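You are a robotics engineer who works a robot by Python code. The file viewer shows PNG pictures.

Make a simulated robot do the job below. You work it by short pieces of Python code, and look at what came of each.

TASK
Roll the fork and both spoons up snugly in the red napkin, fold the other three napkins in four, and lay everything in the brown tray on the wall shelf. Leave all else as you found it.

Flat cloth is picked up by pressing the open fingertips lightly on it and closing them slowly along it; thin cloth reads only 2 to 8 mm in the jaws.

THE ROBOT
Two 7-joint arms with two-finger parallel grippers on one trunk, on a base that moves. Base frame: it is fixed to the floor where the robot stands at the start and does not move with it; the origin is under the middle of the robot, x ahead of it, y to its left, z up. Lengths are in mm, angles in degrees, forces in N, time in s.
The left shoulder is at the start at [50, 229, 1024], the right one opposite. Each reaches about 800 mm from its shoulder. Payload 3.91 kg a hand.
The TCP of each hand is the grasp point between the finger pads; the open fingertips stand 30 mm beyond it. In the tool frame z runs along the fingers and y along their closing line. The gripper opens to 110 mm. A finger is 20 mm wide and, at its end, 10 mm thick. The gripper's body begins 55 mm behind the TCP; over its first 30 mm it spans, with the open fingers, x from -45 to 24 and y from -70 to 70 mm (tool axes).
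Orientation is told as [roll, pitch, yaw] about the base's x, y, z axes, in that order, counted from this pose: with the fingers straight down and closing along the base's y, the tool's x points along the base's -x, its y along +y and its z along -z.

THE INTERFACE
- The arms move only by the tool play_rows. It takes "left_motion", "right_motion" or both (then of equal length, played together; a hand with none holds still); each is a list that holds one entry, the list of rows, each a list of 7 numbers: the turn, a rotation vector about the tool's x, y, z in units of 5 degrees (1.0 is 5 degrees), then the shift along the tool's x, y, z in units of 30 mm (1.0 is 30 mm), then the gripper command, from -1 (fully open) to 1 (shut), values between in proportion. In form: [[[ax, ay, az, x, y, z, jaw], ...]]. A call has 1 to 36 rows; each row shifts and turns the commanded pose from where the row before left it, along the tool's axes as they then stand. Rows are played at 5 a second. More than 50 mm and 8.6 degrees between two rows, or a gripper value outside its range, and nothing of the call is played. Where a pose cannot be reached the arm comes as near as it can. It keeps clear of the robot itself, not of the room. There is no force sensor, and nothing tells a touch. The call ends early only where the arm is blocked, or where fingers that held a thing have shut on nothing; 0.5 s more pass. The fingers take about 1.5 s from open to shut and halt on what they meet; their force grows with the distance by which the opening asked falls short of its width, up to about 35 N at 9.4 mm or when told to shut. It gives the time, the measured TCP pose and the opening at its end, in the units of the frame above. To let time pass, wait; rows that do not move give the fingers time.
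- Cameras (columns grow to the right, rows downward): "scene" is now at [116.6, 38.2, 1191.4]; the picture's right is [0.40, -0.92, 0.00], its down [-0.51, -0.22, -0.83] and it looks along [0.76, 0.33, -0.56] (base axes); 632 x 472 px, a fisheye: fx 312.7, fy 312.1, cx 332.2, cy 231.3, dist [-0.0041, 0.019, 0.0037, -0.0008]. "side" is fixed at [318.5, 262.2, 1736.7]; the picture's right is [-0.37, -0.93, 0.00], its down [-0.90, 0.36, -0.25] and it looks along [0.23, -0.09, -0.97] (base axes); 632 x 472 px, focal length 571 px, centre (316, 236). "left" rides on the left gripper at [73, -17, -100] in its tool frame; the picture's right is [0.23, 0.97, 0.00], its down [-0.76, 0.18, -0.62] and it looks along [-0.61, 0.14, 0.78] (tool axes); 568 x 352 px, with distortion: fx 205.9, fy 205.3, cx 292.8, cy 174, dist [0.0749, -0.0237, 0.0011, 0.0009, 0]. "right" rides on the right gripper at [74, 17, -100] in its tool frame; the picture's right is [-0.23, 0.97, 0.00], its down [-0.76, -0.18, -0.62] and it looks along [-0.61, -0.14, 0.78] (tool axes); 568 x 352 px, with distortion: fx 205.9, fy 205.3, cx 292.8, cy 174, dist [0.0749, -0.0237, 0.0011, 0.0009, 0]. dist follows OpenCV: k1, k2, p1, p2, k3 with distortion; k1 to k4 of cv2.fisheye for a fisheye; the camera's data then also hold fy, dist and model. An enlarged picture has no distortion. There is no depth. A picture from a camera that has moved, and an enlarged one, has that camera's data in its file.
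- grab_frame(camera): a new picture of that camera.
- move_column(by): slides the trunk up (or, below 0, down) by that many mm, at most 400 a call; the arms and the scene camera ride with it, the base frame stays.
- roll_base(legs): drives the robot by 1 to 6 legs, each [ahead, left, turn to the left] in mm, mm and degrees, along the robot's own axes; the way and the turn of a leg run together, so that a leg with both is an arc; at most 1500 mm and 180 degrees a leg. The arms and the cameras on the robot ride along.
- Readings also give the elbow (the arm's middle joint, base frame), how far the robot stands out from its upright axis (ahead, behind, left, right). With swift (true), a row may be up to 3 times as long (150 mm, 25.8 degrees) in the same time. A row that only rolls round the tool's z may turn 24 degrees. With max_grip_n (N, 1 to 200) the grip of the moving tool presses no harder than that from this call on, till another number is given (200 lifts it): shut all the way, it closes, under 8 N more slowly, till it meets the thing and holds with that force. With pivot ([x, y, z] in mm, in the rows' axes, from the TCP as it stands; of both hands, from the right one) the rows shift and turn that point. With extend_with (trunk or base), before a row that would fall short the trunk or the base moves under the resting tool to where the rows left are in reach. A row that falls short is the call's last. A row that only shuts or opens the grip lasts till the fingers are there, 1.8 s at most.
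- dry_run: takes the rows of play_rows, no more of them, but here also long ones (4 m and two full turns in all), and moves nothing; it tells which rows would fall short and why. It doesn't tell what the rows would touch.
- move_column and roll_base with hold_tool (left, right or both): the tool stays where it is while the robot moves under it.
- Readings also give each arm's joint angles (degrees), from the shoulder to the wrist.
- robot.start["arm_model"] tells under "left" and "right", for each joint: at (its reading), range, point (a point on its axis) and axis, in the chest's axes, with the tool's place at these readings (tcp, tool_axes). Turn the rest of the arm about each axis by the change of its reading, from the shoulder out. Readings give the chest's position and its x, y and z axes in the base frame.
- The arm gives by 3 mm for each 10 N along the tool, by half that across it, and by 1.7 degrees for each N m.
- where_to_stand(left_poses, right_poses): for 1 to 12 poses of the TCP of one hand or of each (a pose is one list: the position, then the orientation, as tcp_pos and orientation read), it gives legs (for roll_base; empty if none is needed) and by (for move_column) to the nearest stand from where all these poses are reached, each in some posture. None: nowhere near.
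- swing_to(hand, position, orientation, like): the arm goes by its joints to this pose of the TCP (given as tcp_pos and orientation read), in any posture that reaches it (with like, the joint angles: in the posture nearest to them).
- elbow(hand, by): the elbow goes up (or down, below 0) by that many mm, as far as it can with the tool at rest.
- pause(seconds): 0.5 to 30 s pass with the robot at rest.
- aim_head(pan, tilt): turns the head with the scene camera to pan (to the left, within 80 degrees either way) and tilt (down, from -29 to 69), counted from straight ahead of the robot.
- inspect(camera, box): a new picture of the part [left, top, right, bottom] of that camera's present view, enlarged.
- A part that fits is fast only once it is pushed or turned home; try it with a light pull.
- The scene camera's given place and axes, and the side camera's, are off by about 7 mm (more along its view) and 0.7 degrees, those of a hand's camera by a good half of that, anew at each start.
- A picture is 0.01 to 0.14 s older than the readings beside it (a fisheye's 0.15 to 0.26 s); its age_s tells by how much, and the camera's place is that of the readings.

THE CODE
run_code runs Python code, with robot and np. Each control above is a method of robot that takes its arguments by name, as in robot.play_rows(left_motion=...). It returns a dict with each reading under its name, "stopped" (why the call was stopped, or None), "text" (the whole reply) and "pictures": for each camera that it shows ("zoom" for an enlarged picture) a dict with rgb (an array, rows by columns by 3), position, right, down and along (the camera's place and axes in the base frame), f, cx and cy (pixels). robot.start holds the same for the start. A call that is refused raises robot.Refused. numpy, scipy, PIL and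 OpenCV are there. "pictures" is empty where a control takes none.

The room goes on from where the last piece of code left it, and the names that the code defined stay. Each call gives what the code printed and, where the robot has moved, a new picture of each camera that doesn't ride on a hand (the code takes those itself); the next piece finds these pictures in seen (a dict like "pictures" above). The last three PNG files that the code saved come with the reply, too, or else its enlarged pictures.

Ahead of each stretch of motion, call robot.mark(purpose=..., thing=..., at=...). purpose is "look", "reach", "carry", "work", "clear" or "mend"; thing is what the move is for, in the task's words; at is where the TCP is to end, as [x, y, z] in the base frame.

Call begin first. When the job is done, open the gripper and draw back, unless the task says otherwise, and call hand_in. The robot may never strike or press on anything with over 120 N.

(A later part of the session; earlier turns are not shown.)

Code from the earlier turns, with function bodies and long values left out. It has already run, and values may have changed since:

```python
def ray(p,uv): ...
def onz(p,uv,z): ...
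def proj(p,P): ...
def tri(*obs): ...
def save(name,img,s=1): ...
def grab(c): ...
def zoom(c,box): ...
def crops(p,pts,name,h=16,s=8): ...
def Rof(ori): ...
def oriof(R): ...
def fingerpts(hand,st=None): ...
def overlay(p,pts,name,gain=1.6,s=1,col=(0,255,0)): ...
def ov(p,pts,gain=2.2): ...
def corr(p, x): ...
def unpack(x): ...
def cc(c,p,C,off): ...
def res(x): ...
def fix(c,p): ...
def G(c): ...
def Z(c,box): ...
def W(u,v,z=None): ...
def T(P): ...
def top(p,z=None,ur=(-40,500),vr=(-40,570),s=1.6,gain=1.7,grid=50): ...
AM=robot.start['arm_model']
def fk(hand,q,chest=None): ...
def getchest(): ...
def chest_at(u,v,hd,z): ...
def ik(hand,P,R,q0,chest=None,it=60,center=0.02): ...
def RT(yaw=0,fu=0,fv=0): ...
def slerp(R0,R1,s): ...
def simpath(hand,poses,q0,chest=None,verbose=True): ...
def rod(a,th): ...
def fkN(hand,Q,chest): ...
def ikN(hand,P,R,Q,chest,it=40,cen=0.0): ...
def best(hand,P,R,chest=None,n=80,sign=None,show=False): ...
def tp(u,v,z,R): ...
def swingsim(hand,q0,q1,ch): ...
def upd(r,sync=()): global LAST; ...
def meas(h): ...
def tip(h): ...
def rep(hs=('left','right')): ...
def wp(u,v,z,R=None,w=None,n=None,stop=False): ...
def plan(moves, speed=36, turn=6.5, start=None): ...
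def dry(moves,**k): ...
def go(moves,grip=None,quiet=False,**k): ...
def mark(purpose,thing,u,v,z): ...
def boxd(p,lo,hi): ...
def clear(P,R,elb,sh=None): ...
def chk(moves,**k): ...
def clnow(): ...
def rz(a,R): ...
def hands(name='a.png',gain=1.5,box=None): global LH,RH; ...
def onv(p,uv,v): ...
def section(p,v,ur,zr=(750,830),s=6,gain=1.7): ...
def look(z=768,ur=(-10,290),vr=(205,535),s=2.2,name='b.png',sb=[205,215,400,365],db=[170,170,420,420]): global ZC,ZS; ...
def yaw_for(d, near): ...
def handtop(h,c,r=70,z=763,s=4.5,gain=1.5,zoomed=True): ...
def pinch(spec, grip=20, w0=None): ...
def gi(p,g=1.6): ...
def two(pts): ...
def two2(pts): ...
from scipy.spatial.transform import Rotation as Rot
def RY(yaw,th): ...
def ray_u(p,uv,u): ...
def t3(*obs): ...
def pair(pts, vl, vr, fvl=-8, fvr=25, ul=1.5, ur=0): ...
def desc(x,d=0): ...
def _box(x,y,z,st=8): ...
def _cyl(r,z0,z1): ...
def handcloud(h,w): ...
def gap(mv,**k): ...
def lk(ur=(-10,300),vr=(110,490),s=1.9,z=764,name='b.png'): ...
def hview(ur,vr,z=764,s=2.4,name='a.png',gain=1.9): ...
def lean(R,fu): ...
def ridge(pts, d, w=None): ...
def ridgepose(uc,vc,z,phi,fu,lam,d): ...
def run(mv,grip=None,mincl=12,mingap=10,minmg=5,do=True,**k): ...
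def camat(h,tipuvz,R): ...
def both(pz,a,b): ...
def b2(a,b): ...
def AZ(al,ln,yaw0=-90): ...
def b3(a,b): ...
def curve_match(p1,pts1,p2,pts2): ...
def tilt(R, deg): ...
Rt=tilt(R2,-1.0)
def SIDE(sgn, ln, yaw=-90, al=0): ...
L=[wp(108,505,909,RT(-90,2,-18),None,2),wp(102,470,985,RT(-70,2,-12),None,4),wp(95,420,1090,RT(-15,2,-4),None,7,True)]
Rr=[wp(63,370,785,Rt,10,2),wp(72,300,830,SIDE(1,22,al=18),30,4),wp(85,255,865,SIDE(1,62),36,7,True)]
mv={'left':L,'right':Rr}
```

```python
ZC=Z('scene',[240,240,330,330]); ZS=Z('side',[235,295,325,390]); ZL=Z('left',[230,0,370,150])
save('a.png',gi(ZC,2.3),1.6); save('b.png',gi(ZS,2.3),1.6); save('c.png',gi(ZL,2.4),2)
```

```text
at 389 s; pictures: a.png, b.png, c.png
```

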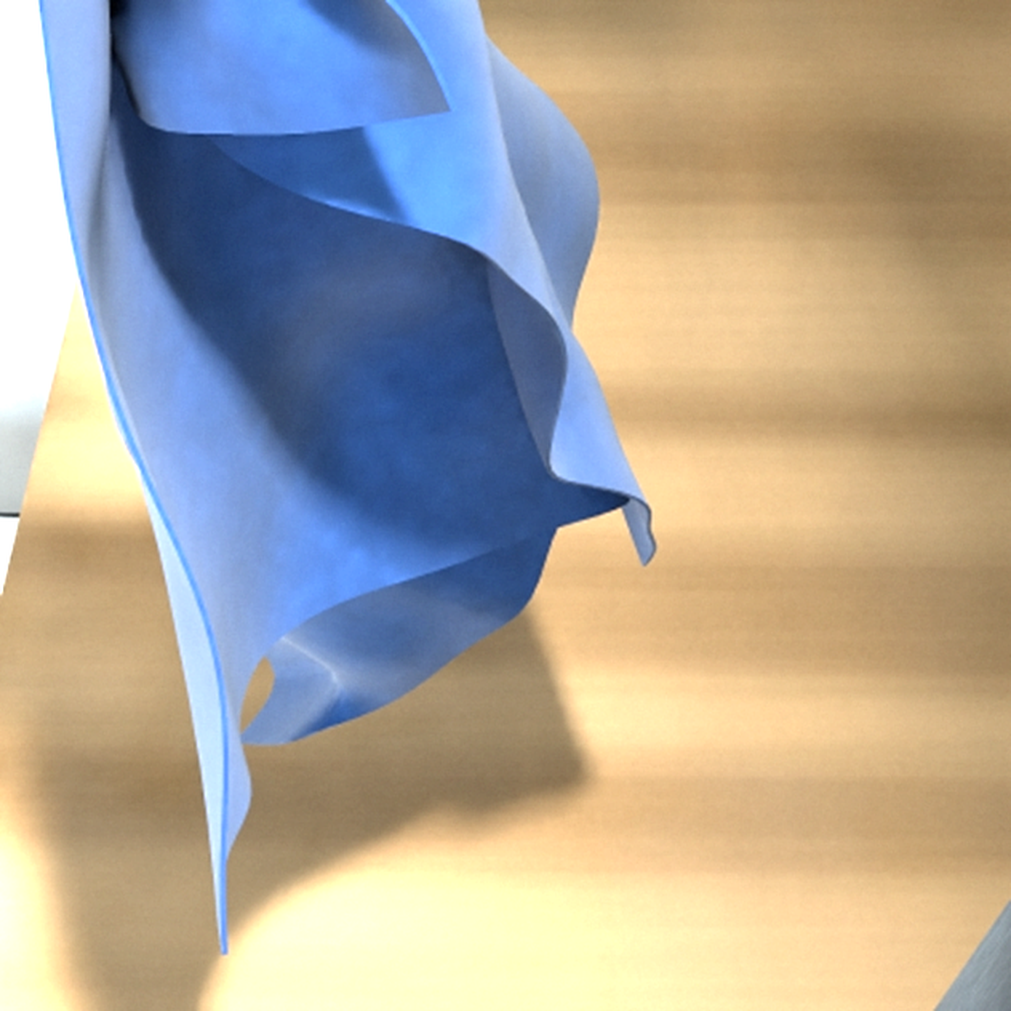

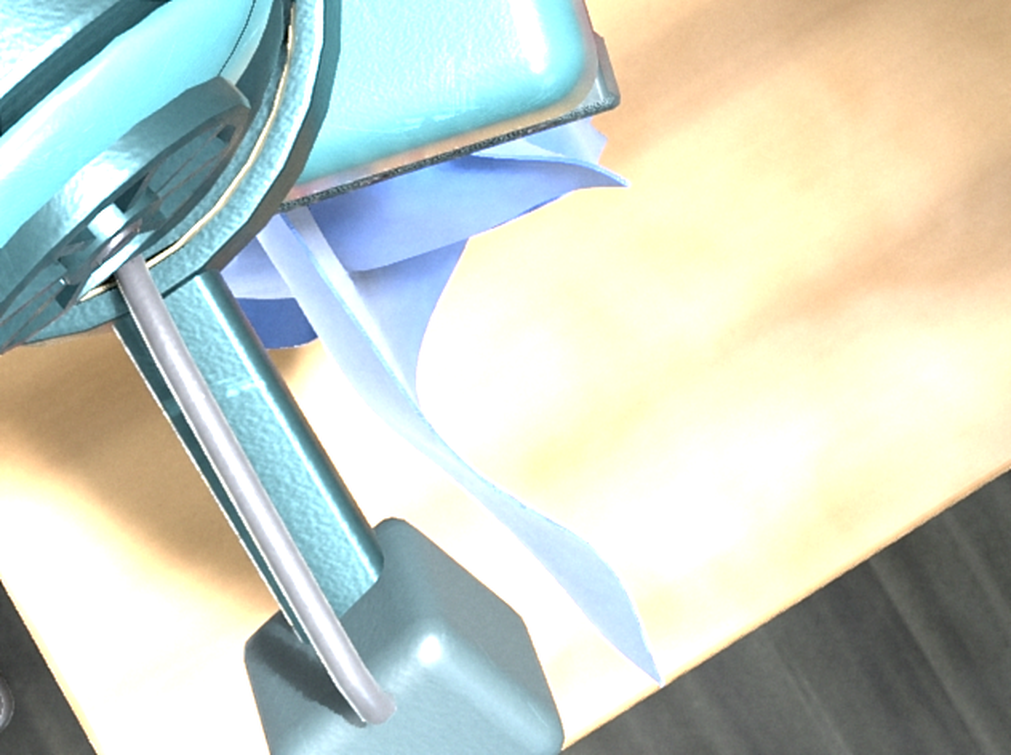

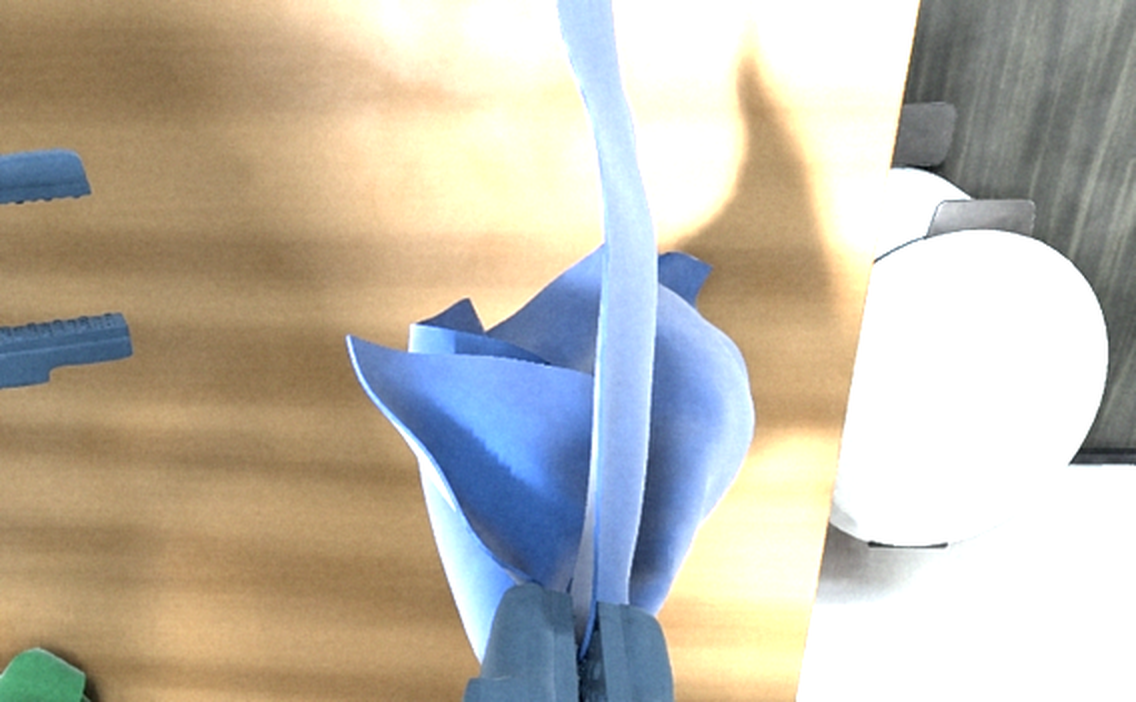

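```python
s=1.6
gp=T(meas('left')[0]+30*meas('left')[1][:,2])
for nm,obs in dict(near=((ZC,(225/s,953/s)),(ZS,(660/s,686/s))),
    hair=((ZC,(451/s,110/s)),(ZS,(628/s,185/s)),(ZL,(348/2,336/2))),
    right=((ZC,(645/s,566/s)),(ZL,(468/2,298/2))),
    right2=((ZC,(645/s,566/s)),(ZS,(607/s,140/s))),
    fold=((ZC,(556/s,477/s)),(ZL,(412/2,325/2))),
    low=((ZC,(245/s,742/s)),(ZL,(690/2,255/2)))).items():
    P,e=t3(*obs); print(nm,P,e,np.round(np.linalg.norm(P-gp)))
```

```text
near [ -3.1 416.6 949.2] [0.7 0.7] 173.0
hair [  61.   381.2 1044.2] [0.4 1.1 1.3] 70.0
right [ 96.9 377.9 874.5] [0.3 0.3] 222.0
right2 [ 86.2 375.7 892.9] [0.9 0.9] 204.0
fold [ 81.6 377.5 939.1] [8.1 8.1] 159.0
low [ 96.2 453.  817.3] [2.3 2.3] 277.0
at 389 s; pictures: none, as the robot has not moved
```

```python
mark('reach','blue napkin',89,283,955)
L=[wp(97,420,1090,RT(70,0,-2),None,11,True)]
Rr=[wp(86,245,930,SIDE(1,65),36,6),wp(89,280,955,SIDE(1,66),36,5,True)]
mv={'left':L,'right':Rr}
if run(mv,grip=25,turn=8):
    ZC=Z('scene',[250,215,390,345]); ZS=Z('side',[260,260,370,370]); ZR=Z('right',[180,0,400,200])
    save('a.png',gi(ZC,2.3),1.6); save('b.png',gi(ZS,2.0),1.6); save('c.png',gi(ZR,1.8),2)
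```

```text
Traceback (most recent call last):
  File "code169", line 5, in <module>
    if run(mv,grip=25,turn=8):
       ~~~^^^^^^^^^^^^^^^^^^^
  File "code138", line 3, in run
    g=gap(mv,**k)
  File "code126", line 15, in gap
    o=plan(mv,**k); n=max(len(v[1]) for v in o.values()); out=[]
  File "code13", line 30, in plan
    ns[i]=max(ns[i],a['n'] or 0,np.ceil(need) if not a['n'] else 0)
              ~~^^^
IndexError: index 1 is out of bounds for axis 0 with size 1
at 389 s; pictures: none, as the robot has not moved
```

```python
import inspect as _i
rep()
```

```text
left tip [  95.   419.9 1092.2] meas-cmd [-0.1 -0.2  2.2] dR 0.2 w 2.3 q [  96.   39.  -75.  116.  101. -100.   63.] elb [  10.  714. 1234.]
right tip [ 83.6 254.5 865.6] meas-cmd [-1.3 -0.5  0.5] dR 0.2 w 36.5 q [ 50.  54. -85. 106. -54.  32. -82.] elb [ -84. -163. 1077.]
t 387.6 stopped None chest [-288.7  303.1 1204.5]
at 389 s; pictures: none, as the robot has not moved
```

```python
S=G('scene');D=G('side')
save('b.png',np.hstack([gi(S,1.4),gi(D,1.3)]),1.4)
hands('a.png',1.6)
```

```text
at 389 s; pictures: b.png, a.png
```

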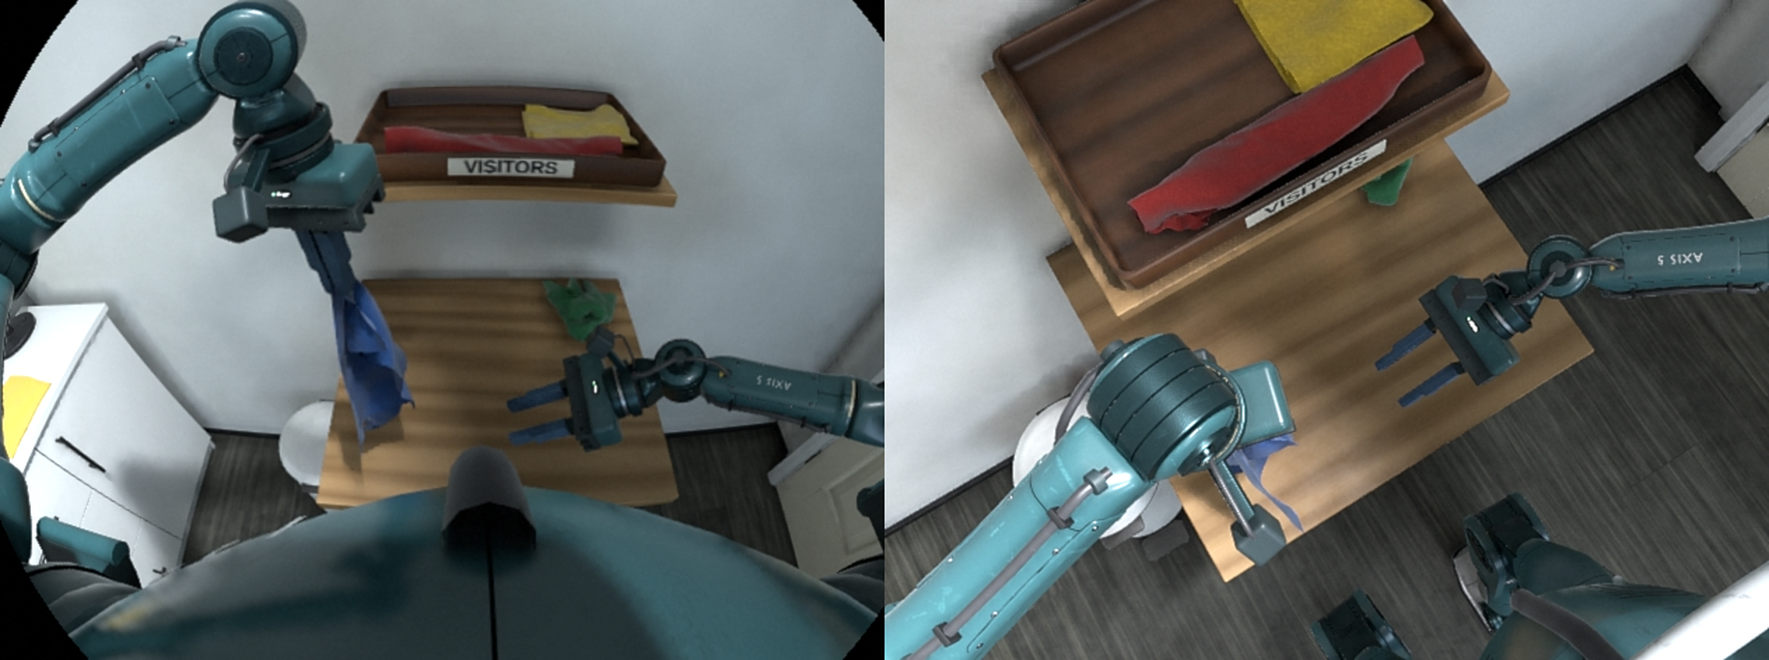

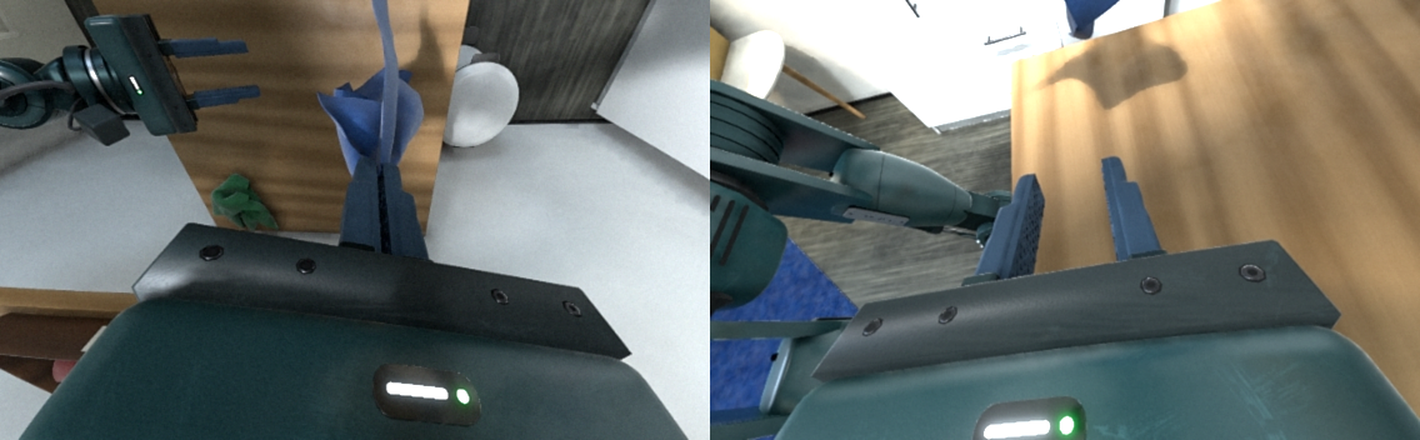

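```python
mark('reach','blue napkin',89,280,955)
mv={'left':[wp(96,420,1090,RT(27,1,-3),None,5),wp(97,420,1090,RT(70,0,-2),None,6)],
    'right':[wp(86,245,930,SIDE(1,65),36,5),wp(89,280,955,SIDE(1,66),36,6)]}
ok=run(mv,turn=8)
if ok:
    hands('a.png',1.5)
    ZC=Z('scene',[200,160,440,340]);ZS=Z('side',[200,230,440,410])
    save('b.png',np.hstack([gi(ZC,1.5),gi(ZS,1.5)]),1.3)
```

```text
hand gap [222, 222, 216, 209, 205, 202, 200, 196, 188, 177, 168, 162, 158]
left min shelf clearance 57 at row 12 of 13 end 57 margin 16 err 0.0 q [104.  39. -87. 114. 106. -95. 146.] elb [   6.  711. 1269.]
right min shelf clearance 86 at row 12 of 13 end 86 margin 30 err 0.0 q [ 59.  55. -84. 114. -54.  31. -69.] elb [ -71. -168. 1106.]
13 rows; every row is in reach
left tip [  97.3  419.6 1091.8] meas-cmd [ 0.3 -0.5  1.8] dR 0.1 w 2.3 q [100.  38. -81. 113. 104. -98. 147.] elb [  11.  709. 1253.]
right tip [ 87.9 279.6 955.6] meas-cmd [-1.  -0.4  0.5] dR 0.4 w 36.5 q [ 59.  55. -84. 114. -53.  31. -70.] elb [ -71. -169. 1108.]
t 391.6 stopped None chest [-288.7  303.  1205.3]
Traceback (most recent call last):
  File "code172", line 8, in <module>
    save('b.png',np.hstack([gi(ZC,1.5),gi(ZS,1.5)]),1.3)
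                 ~~~~~~~~~^^^^^^^^^^^^^^^^^^^^^^^^^
ValueError: all the input array dimensions except for the concatenation axis must match exactly, but along dimension 0, the array at index 0 has size 632 and the array at index 1 has size 472
at 392 s; pictures: scene, side, a.png
```

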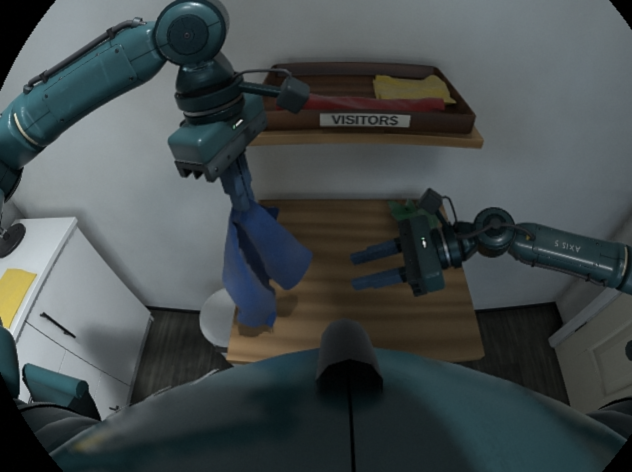

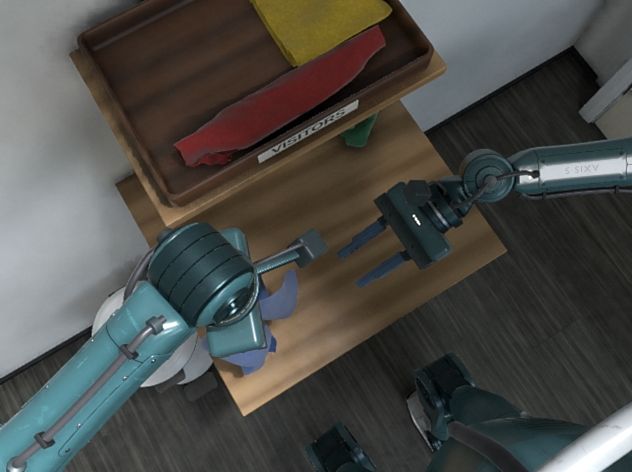

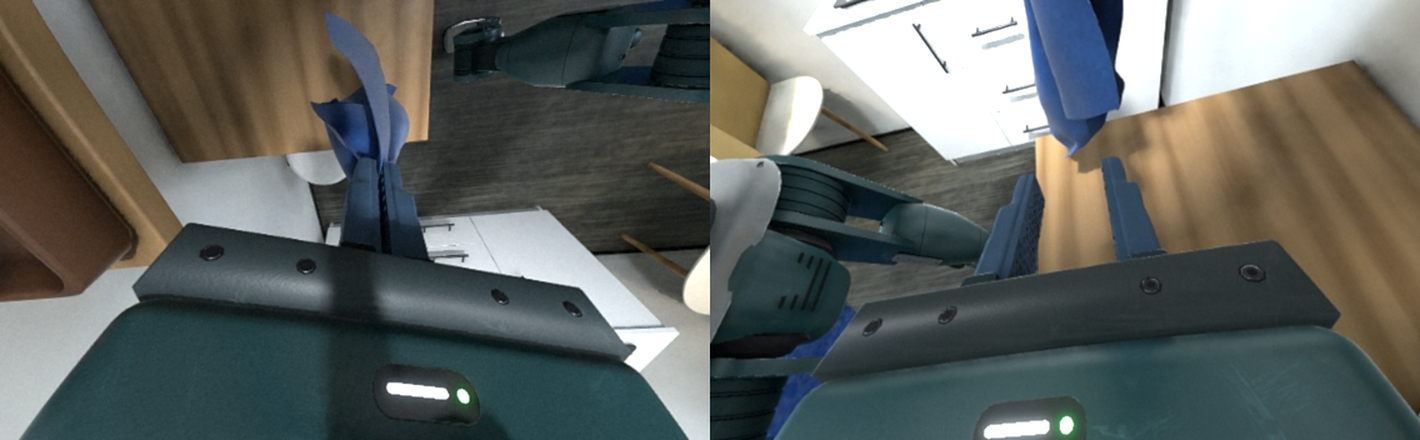

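```python
ZC=Z('scene',[210,180,400,340]);ZS=Z('side',[230,220,410,355])
ZL=Z('left',[210,0,370,140]);ZR=Z('right',[220,0,380,140])
print([x['rgb'].shape for x in (ZC,ZS,ZL,ZR)])
def side2(name,ps,gs,s=1.2):
    H=max(p['rgb'].shape[0] for p in ps)
    ims=[np.pad(gi(p,g),((0,H-p['rgb'].shape[0]),(0,0),(0,0))) for p,g in zip(ps,gs)]
    save(name,np.hstack(ims),s); print(name,'offsets',np.cumsum([0]+[i.shape[1] for i in ims]),'scale',s)
side2('a.png',[ZC,ZS],[1.8,1.6],1)
side2('b.png',[ZL,ZR],[1.5,1.3],1)
```

```text
[(632, 632, 3), (472, 632, 3), (351, 568, 3), (351, 568, 3)]
a.png offsets [   0  632 1264] scale 1
b.png offsets [   0  568 1136] scale 1
at 393 s; pictures: a.png, b.png
```

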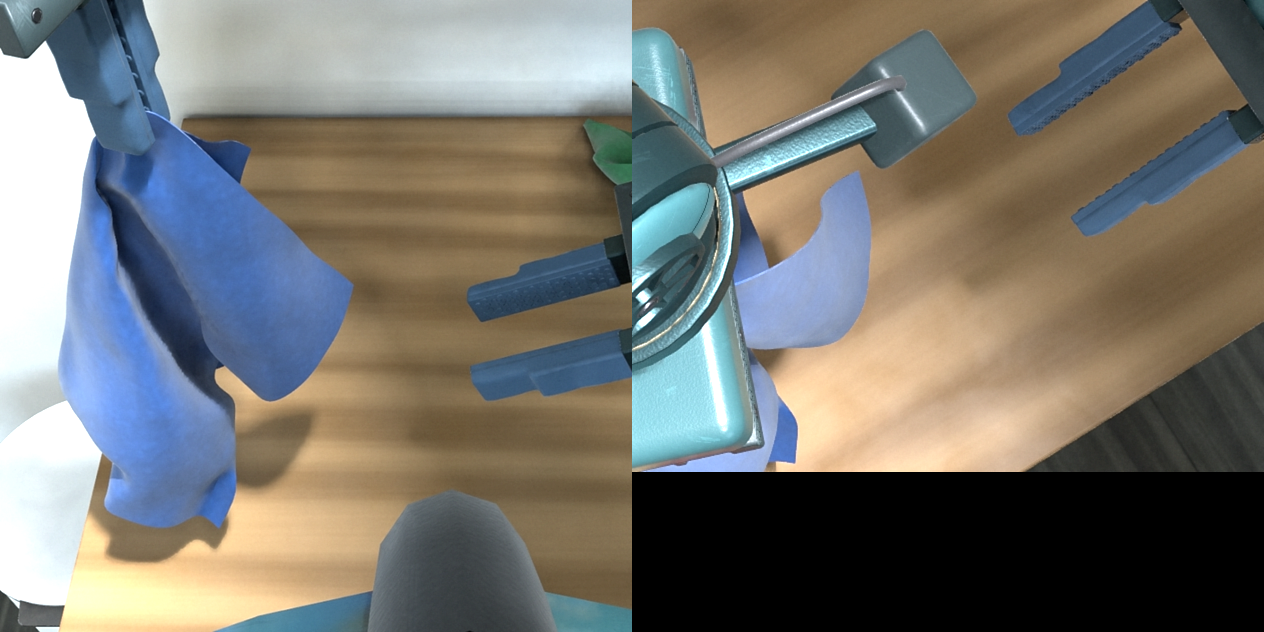

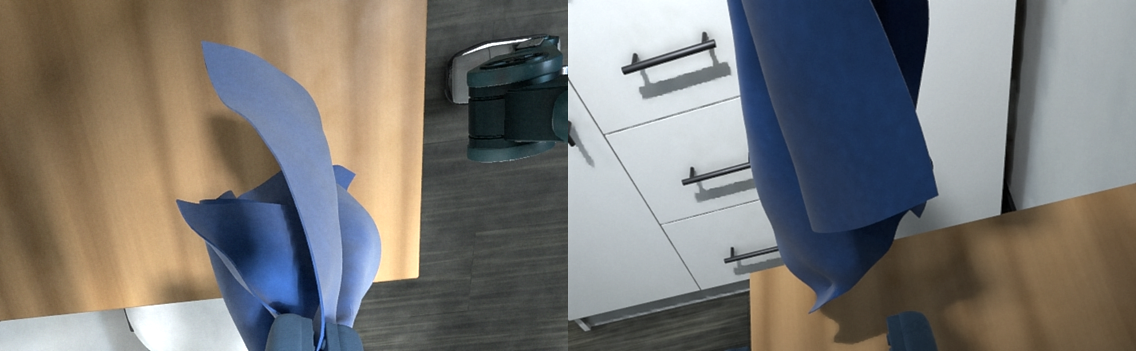

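```python
print(t3((ZC,(353,285)),(ZS,(227,171)),(ZL,(203,41)),(ZR,(370,195))))
print(t3((ZC,(353,285)),(ZS,(227,171))))
print(t3((ZL,(203,41)),(ZR,(370,195))))
print(t3((ZC,(353,285)),(ZR,(370,195))))
# fingertips of right hand as seen
print('far finger tip',t3((ZC,(474,305)),(ZS,(1014-632,124))),'near',t3((ZC,(478,383)),(ZS,(1079-632,227))))
print(T(fingerpts('right')).round(0))
```

```text
(array([131.1, 344.6, 945.2]), array([0.3, 0.7, 0.4, 0.1]))
(array([130.1, 344.5, 946.7]), array([0.2, 0.2]))
(array([131.3, 344.8, 944.9]), array([0.2, 0.2]))
(array([131.2, 344.4, 945.3]), array([0.1, 0.1]))
far finger tip (array([113.6, 281.5, 950.9]), array([1., 1.])) near (array([ 64.8, 281.9, 954. ]), array([1.3, 1.3]))
[[106. 284. 965.]
 [116. 284. 965.]
 [116. 276. 946.]
 [106. 276. 946.]
 [ 70. 284. 965.]
 [ 60. 284. 965.]
 [ 60. 276. 947.]
 [ 70. 276. 947.]]
at 393 s; pictures: none, as the robot has not moved
```

```python
print('upper edge (scene vs right)')
curve_match(ZC,[(335,270),(315,255),(290,230),(260,200),(230,175),(200,148)],ZR,[(370,195),(362,163),(350,120),(335,75),(315,25),(305,0)])
print('upper edge (left vs scene)')
curve_match(ZL,[(205,60),(211,82),(225,103),(255,130),(280,165),(300,220)],ZC,[(353,285),(315,255),(290,230),(260,200),(230,175),(200,148),(160,115)])
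print('lower edge (left vs scene)')
curve_match(ZL,[(225,45),(250,52),(275,66),(300,85),(317,108)],ZC,[(353,285),(345,315),(330,348),(312,375),(295,393),(272,401),(250,388),(222,365)])
print('lower edge (right vs scene)')
curve_match(ZR,[(350,207),(330,218),(300,228),(270,232),(248,231)],ZC,[(353,285),(345,315),(330,348),(312,375),(295,393),(272,401),(250,388),(222,365)])
print('hair',t3((ZC,(251,148)),(ZL,(177,200))))
```

```text
upper edge (scene vs right)
    [128.2 352.7 962.3] 0.0
    [124.  361.3 979.8] 0.0
    [121.9 371.  996.3] 3.6
    [128.4 383.6 998.1] 12.6
    [133.9 396.4 999.4] 20.5
    [ 139.1  408.4 1001.9] 29.0
upper edge (left vs scene)
    [130.5 351.2 955.7] 0.1
    [127.5 358.6 971. ] 0.1
    [120.8 364.8 991.3] 0.0
    [ 108.5  371.3 1022.1] 0.1
    [ 100.3  378.6 1048.1] 0.1
    [  95.4  389.2 1071.2] 0.1
lower edge (left vs scene)
    [123.2 347.3 938.3] 0.0
    [113.1 350.9 934.3] 0.1
    [103.1 357.7 924.5] 0.0
    [ 92.5 366.7 916.7] 0.1
    [ 85.  377.9 910.2] 0.0
lower edge (right vs scene)
    [124.4 346.6 940.4] 0.0
    [117.3 349.  935.7] 0.1
    [106.  354.7 929.4] 0.1
    [ 94.  362.4 924. ] 0.0
    [ 84.6 370.4 920.1] 0.0
hair (array([ 134.5,  385.6, 1044.9]), array([0.3, 0.3]))
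at 393 s; pictures: none, as the robot has not moved
```

```python
mark('reach','blue napkin',85,322,962)
mv={'left':[wp(115,420,1090,RT(27,0,-2),None,10)],
    'right':[wp(85,320,962,SIDE(1,66),40,10)]}
ok=run(mv,turn=8)
if ok:
    ZC=Z('scene',[210,180,400,340]);ZS=Z('side',[230,220,410,355])
    ZL=Z('left',[210,0,370,140]);ZR=Z('right',[200,0,400,160])
    side2('a.png',[ZC,ZS],[1.8,1.6],1)
    side2('b.png',[ZL,ZR],[1.5,1.3],1)
```

```text
hand gap [156, 154, 151, 149, 147, 139, 133, 128, 125, 123]
left min shelf clearance 56 at row 0 of 10 end 65 margin 17 err 0.0 q [100.  37. -83. 110. 103. -98. 101.] elb [  14.  705. 1255.]
right min shelf clearance 86 at row 0 of 10 end 87 margin 29 err 0.0 q [ 64.  49. -90. 115. -61.  25. -60.] elb [ -41. -147. 1111.]
10 rows; every row is in reach
left tip [ 115.   419.8 1091.9] meas-cmd [ 0.2 -0.4  1.9] dR 0.5 w 2.3 q [  98.   36.  -80.  109.  102. -101.  102.] elb [  18.  702. 1245.]
right tip [ 83.9 319.8 962.5] meas-cmd [-1.  -0.2  0.4] dR 0.3 w 39.4 q [ 64.  50. -89. 115. -60.  26. -60.] elb [ -43. -148. 1109.]
t 395.0 stopped None chest [-288.6  303.1 1204.9]
a.png offsets [   0  632 1264] scale 1
b.png offsets [   0  568 1136] scale 1
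at 395 s; pictures: scene, side, a.png, b.png
```

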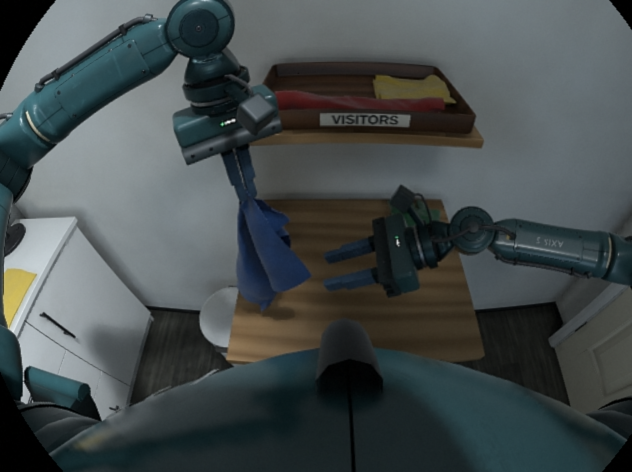

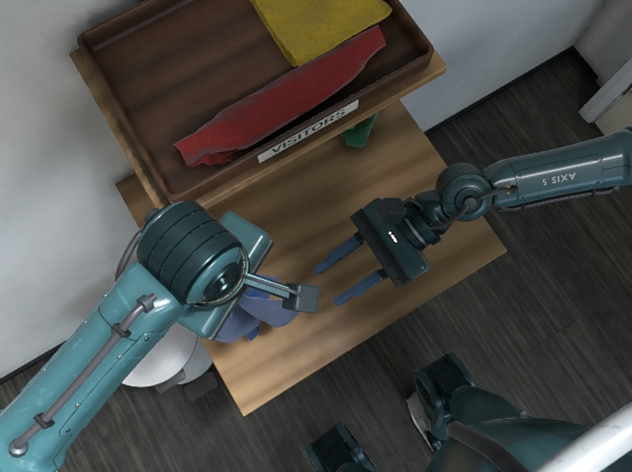

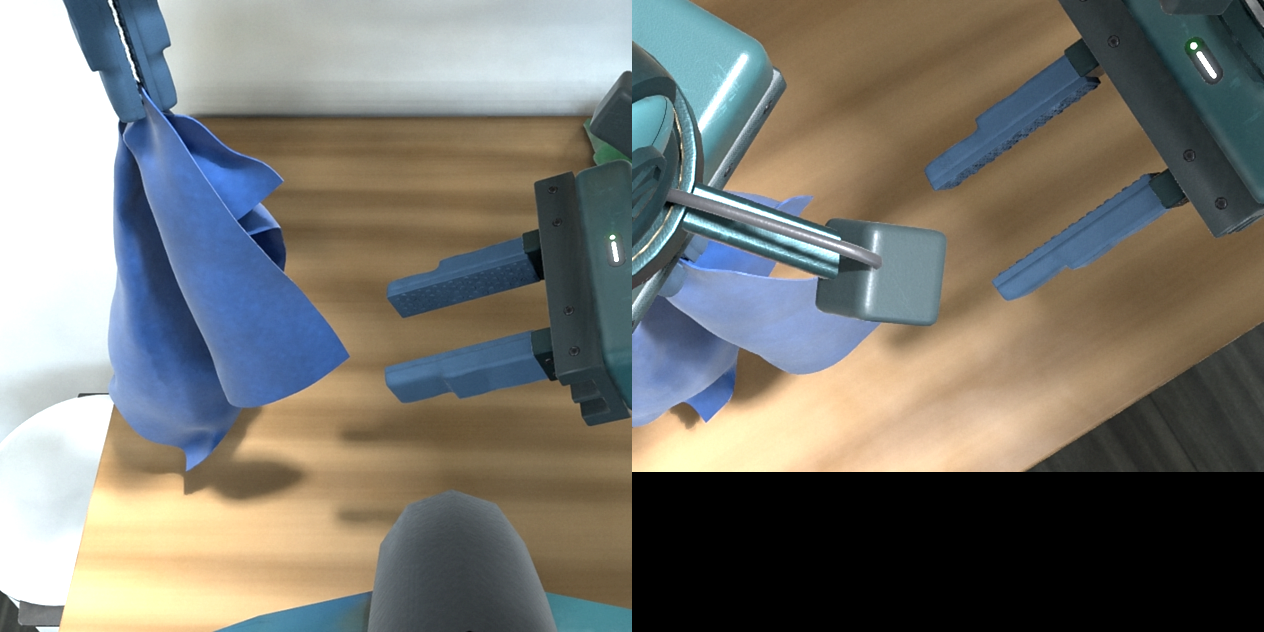

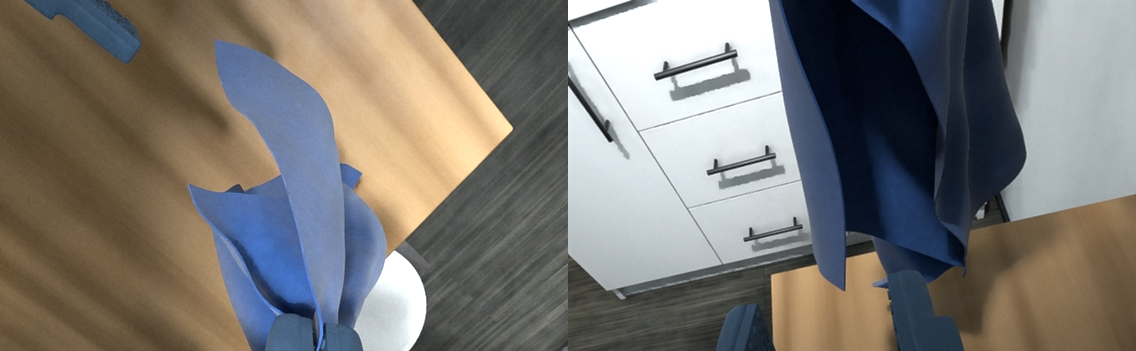

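```python
print(t3((ZC,(349,356)),(ZL,(216,40)),(ZR,(844-568,290))))
print(t3((ZC,(349,356)),(ZR,(844-568,290))))
print('upper edge')
curve_match(ZL,[(216,60),(220,82),(232,105),(255,128),(280,170)],ZC,[(349,356),(325,320),(295,288),(265,250),(235,215),(200,168),(170,125),(145,92)])
print('lower edge')
curve_match(ZL,[(238,45),(260,53),(285,67),(305,84),(325,104)],ZC,[(349,356),(330,372),(305,388),(280,400),(255,406),(235,406),(224,398)])
print('hair',t3((ZC,(284,181)),(ZL,(189,185)),(ZS,(811-632,196))))
```

```text
(array([ 88.3, 344.4, 941.4]), array([0.4, 0.1, 0.5]))
(array([ 88.2, 344.4, 941.4]), array([0.5, 0.5]))
upper edge
    [ 93.9 348.7 944. ] 0.0
    [ 96.9 355.7 960.9] 0.0
    [ 97.6 364.7 978.7] 0.1
    [  92.2  375.8 1017. ] 0.0
    [  91.4  387.9 1048. ] 0.0
lower edge
    [ 84.1 352.4 936.9] 0.0
    [ 80.4 361.2 931.7] 0.1
    [ 77.5 373.2 924.1] 0.0
    [ 76.9 384.9 916.6] 0.0
    [ 77.  398.2 912. ] 0.0
hair (array([ 113.7,  369.4, 1044.1]), array([0.7, 0.6, 1.2]))
at 395 s; pictures: none, as the robot has not moved
```

```python
mark('reach','blue napkin',86,363,942)
mv={'right':[wp(86,363,942,SIDE(1,66),34,4,True)]}
ok=run(mv)
if ok:
    r=go({'right':[wp(86,363,942,None,0,1)]},grip=25)
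    ZC=Z('scene',[210,180,400,340]);ZS=Z('side',[230,220,410,355])
    ZL=Z('left',[210,0,370,140]);ZR=Z('right',[200,0,400,160])
    side2('a.png',[ZC,ZS],[1.8,1.6],1)
    side2('b.png',[ZL,ZR],[1.5,1.3],1)
```

```text
hand gap [118, 112, 109, 108]
right min shelf clearance 89 at row 0 of 4 end 95 margin 30 err 0.0 q [ 65.  41. -94. 111. -66.  20. -54.] elb [ -13. -113. 1100.]
4 rows; every row is in reach
right tip [ 84.3 362.9 942.7] meas-cmd [-1.6 -0.2  0.6] dR 0.3 w 33.6 q [ 65.  41. -94. 111. -66.  20. -54.] elb [ -14. -114. 1099.]
t 396.9 stopped None chest [-288.6  303.1 1204.9]
right tip [ 84.3 362.8 942.8] meas-cmd [-1.6 -0.3  0.7] dR 0.3 w 1.7 q [ 65.  41. -94. 111. -66.  20. -54.] elb [ -14. -114. 1099.]
t 398.6 stopped None chest [-288.6  303.1 1204.9]
a.png offsets [   0  632 1264] scale 1
b.png offsets [   0  568 1136] scale 1
at 399 s; pictures: scene, side, a.png, b.png
```

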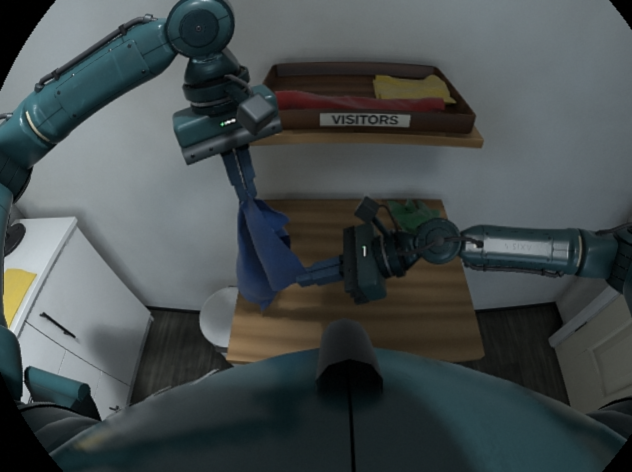

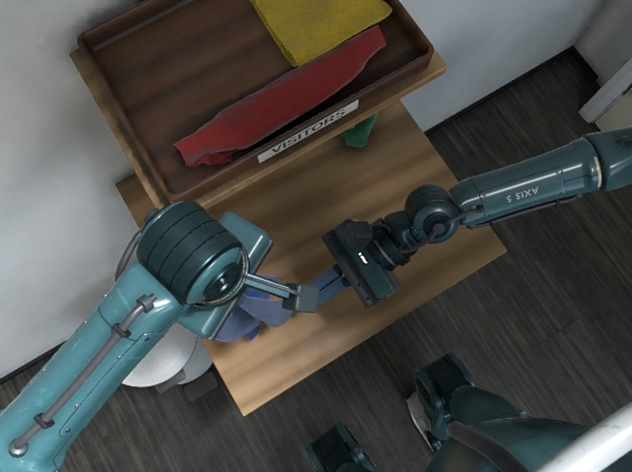

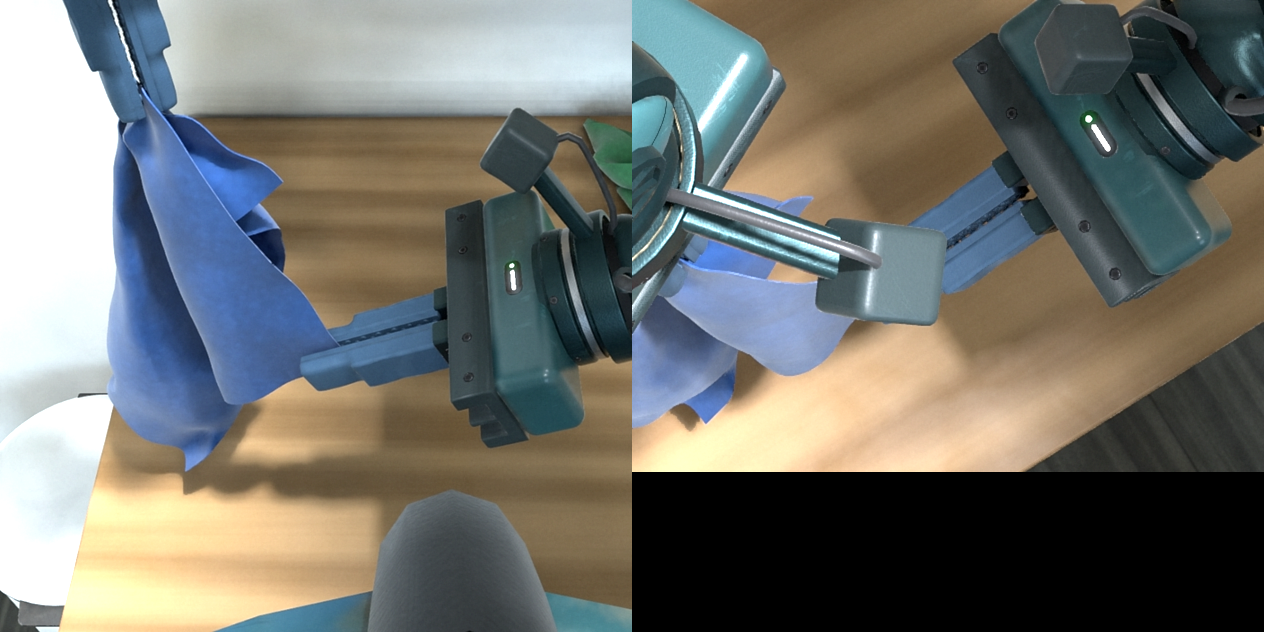

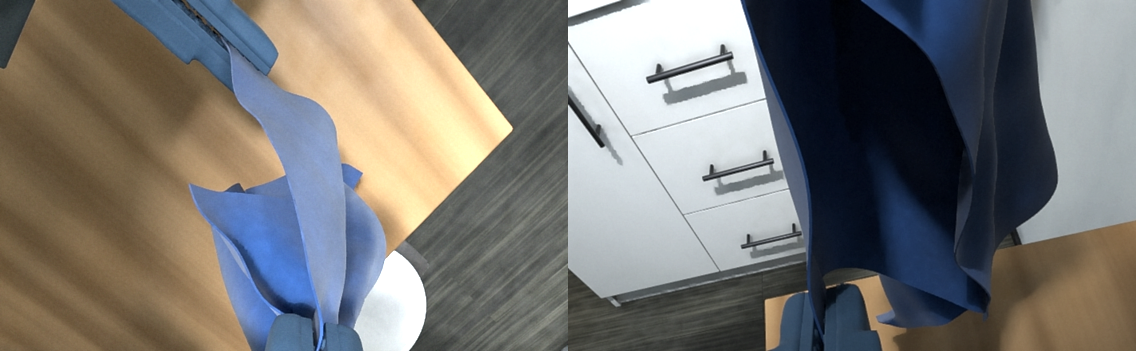

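```python
print(np.round(AM['left']['range']).tolist());print(np.round(AM['right']['range']).tolist())
for yaw in (-90,90):
    for ln in (45,65,80):
        for sg in (-1,1):
            q,m=best('left',*tp(85,400,895,SIDE(-1,ln,yaw)),sign=sg)
            print(yaw,ln,sg,None if q is None else np.round(q),round(m))
for yaw in (-90,90):
    for (u,z,fu) in ((55,1078,0),(243,880,33),(100,783,10)):
        q,m=best('left',*tp(u,421,z,RT(yaw,fu,-8)),sign=-1)
        print('lay',yaw,u,None if q is None else np.round(q),round(m))
for fv in (20,40):
    q,m=best('right',*tp(85,310,1160,RT(-90,0,fv)),sign=1);print('right',fv,np.round(q),round(m))
```

```text
[[-66.0, 170.0], [-23.0, 147.0], [-147.0, 147.0], [2.0, 144.0], [-164.0, 164.0], [-115.0, 115.0], [-172.0, 172.0]]
[[-66.0, 170.0], [-23.0, 147.0], [-147.0, 147.0], [2.0, 144.0], [-164.0, 164.0], [-115.0, 115.0], [-172.0, 172.0]]
-90 45 -1 [  80.   59. -109.  115.  112.  -33.  -56.] 29
-90 45 1 [  15.   37.  -25.  115. -102.   81.  129.] 29
-90 65 -1 [ 34.  59. -62. 107. 126. -45. -83.] 37
-90 65 1 [  5.  32. -14. 107. -86.  77. 110.] 37
-90 80 -1 [  6.  39. -23.  98. 118. -67. -88.] 46
-90 80 1 [ 10.  45. -32.  98. -54.  62.  88.] 46
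90 45 -1 [  77.   59. -105.  115.  110.  -35.  126.] 29
90 45 1 [  15.   38.  -25.  115. -102.   80.  -51.] 29
90 65 -1 [ 34.  59. -62. 107. 126. -45.  97.] 37
90 65 1 [  5.  32. -13. 107. -87.  77. -70.] 37
90 80 -1 [  3.  33. -16.  98. 111. -73.  95.] 42
90 80 1 [  6.  39. -23.  98. -62.  67. -88.] 46
lay -90 55 [ 122.   44. -107.  125.  115.  -75.  -15.] 19
lay -90 243 [ 42.  34. -56. 106.  31. -76. -35.] 38
lay -90 100 [ 30.  37. -60. 112.  40. -83. -31.] 32
lay 90 55 [ 134.   40. -121.  125.  121.  -66.  160.] 12
lay 90 243 [ 36.  29. -47. 106.  27. -80. 138.] 34
lay 90 100 [ 24.  33. -51. 112.  36. -87. 144.] 28
right 20 [114.  28. -87. 107. -62.  78.  -9.] 37
right 40 [ 97.  40. -74. 116. -68.  67. -12.] 28
at 399 s; pictures: none, as the robot has not moved
```

```python
mark('carry','blue napkin',85,310,1165)
mv={'right':[wp(85,298,1035,SIDE(1,56),None,4),wp(85,290,1118,SIDE(1,43),None,4),wp(85,310,1165,SIDE(1,33),None,4,True)],
    'left':[wp(102,443,1085,SIDE(-1,10,50),None,4),wp(90,425,1055,SIDE(-1,30,72),None,4),wp(85,375,1025,SIDE(-1,52,88),None,4,True)]}
pl=plan(mv,turn=8)
print([int(np.linalg.norm((a[0]+30*a[1][:,2])-(b[0]+30*b[1][:,2]))) for a,b in zip(pl['left'][1],pl['right'][1])])
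ok=run(mv,turn=8,do=False)
```

```text
[152, 150, 153, 154, 148, 145, 146, 149, 149, 148, 150, 152, 154]
hand gap [105, 113, 122, 117, 113, 113, 119, 127, 122, 111, 101, 93, 90]
right min shelf clearance 49 at row 4 of 13 end 100 margin 21 err 0.0 q [114.  37. -90. 113. -59.  64. -15.] elb [  -0.  -95. 1311.]
left min shelf clearance 47 at row 9 of 13 end 51 margin 16 err 0.0 q [ 72.  62. -78. 123. 113. -48. 135.] elb [ -84.  797. 1159.]
13 rows; every row is in reach
at 399 s; pictures: scene, side
```

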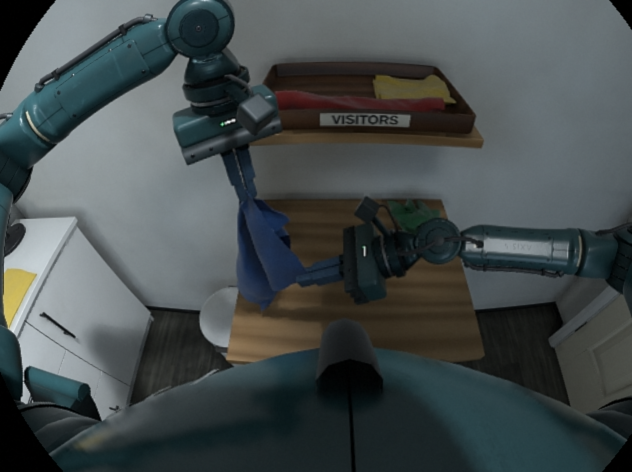

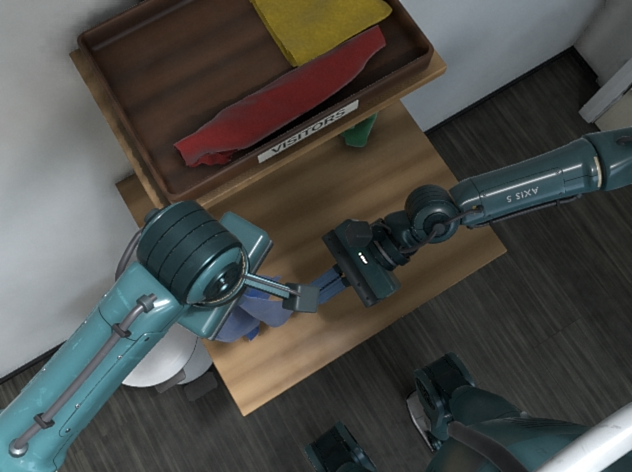

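```python
S=G('scene')
print('floor corner',T(onz(S,(150,312),0)).round())
for z in (700,800,900,1000):
    print(z,[T(onz(S,p,z)).round().tolist() for p in ((76,217),(20,222),(10,245),(30,275),(2,330))])
save('a.png',gi(Z('scene',[0,60,200,400]),1.2))
```

```text
floor corner [[ 445. 1297.    0.]]
700 [[[476.0, 1309.0, 700.0]], [[459.0, 1711.0, 700.0]], [[327.0, 1662.0, 700.0]], [[196.0, 1383.0, 700.0]], [[-26.0, 1386.0, 700.0]]]
800 [[[375.0, 1156.0, 800.0]], [[361.0, 1496.0, 800.0]], [[249.0, 1454.0, 800.0]], [[138.0, 1218.0, 800.0]], [[-50.0, 1220.0, 800.0]]]
900 [[[275.0, 1002.0, 900.0]], [[263.0, 1281.0, 900.0]], [[171.0, 1246.0, 900.0]], [[81.0, 1053.0, 900.0]], [[-73.0, 1055.0, 900.0]]]
1000 [[[174.0, 848.0, 1000.0]], [[165.0, 1065.0, 1000.0]], [[94.0, 1039.0, 1000.0]], [[23.0, 888.0, 1000.0]], [[-97.0, 890.0, 1000.0]]]
at 401 s; pictures: a.png
```

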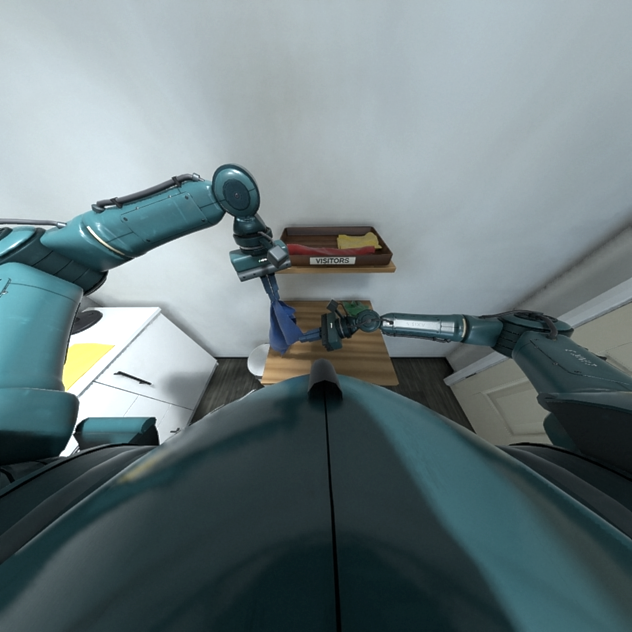

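```python
ok=run(mv,turn=8)
if ok:
    mark('reach','blue napkin',85,450,915)
    mv={'left':[wp(85,375,1025,None,26,1,True),wp(85,425,1005,SIDE(-1,57,90),40,3),wp(85,455,920,SIDE(-1,65,90),40,4,True)]}
    ok=run(mv,turn=8)
    ZC=Z('scene',[240,100,420,360]);ZS=Z('side',[200,200,420,365])
    side2('a.png',[ZC,ZS],[1.8,1.6],1)
    hands('b.png',1.4)
```

```text
hand gap [105, 113, 122, 117, 113, 113, 119, 127, 122, 111, 101, 93, 90]
right min shelf clearance 49 at row 4 of 13 end 100 margin 21 err 0.0 q [114.  37. -90. 113. -59.  64. -15.] elb [  -0.  -95. 1311.]
left min shelf clearance 47 at row 9 of 13 end 51 margin 16 err 0.0 q [ 72.  62. -78. 123. 113. -48. 135.] elb [ -84.  797. 1159.]
13 rows; every row is in reach
right tip [  83.9  309.8 1164.8] meas-cmd [-1.  -0.3 -0.3] dR 0.4 w 1.7 q [115.  37. -91. 112. -58.  63. -15.] elb [  -2.  -96. 1313.]
left tip [  84.9  374.1 1027.7] meas-cmd [-0.1 -0.9  2.7] dR 0.2 w 2.0 q [ 71.  62. -77. 123. 113. -49. 136.] elb [ -83.  797. 1155.]
t 404.0 stopped None chest [-288.6  303.1 1203.4]
hand gap [90, 103, 130, 154, 174, 198, 220, 230]
left min shelf clearance 51 at row 0 of 8 end 138 margin 21 err 0.0 q [ 46.  69. -73. 107. 141. -47.  86.] elb [-145.  816. 1119.]
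8 rows; every row is in reach
left tip [ 84.5 454.7 921.7] meas-cmd [-0.4 -0.4  1.9] dR 0.5 w 40.0 q [ 45.  69. -72. 107. 140. -48.  88.] elb [-146.  816. 1119.]
t 406.7 stopped None chest [-288.6  303.1 1203.4]
a.png offsets [   0  632 1264] scale 1
at 408 s; pictures: scene, side, a.png, b.png
```

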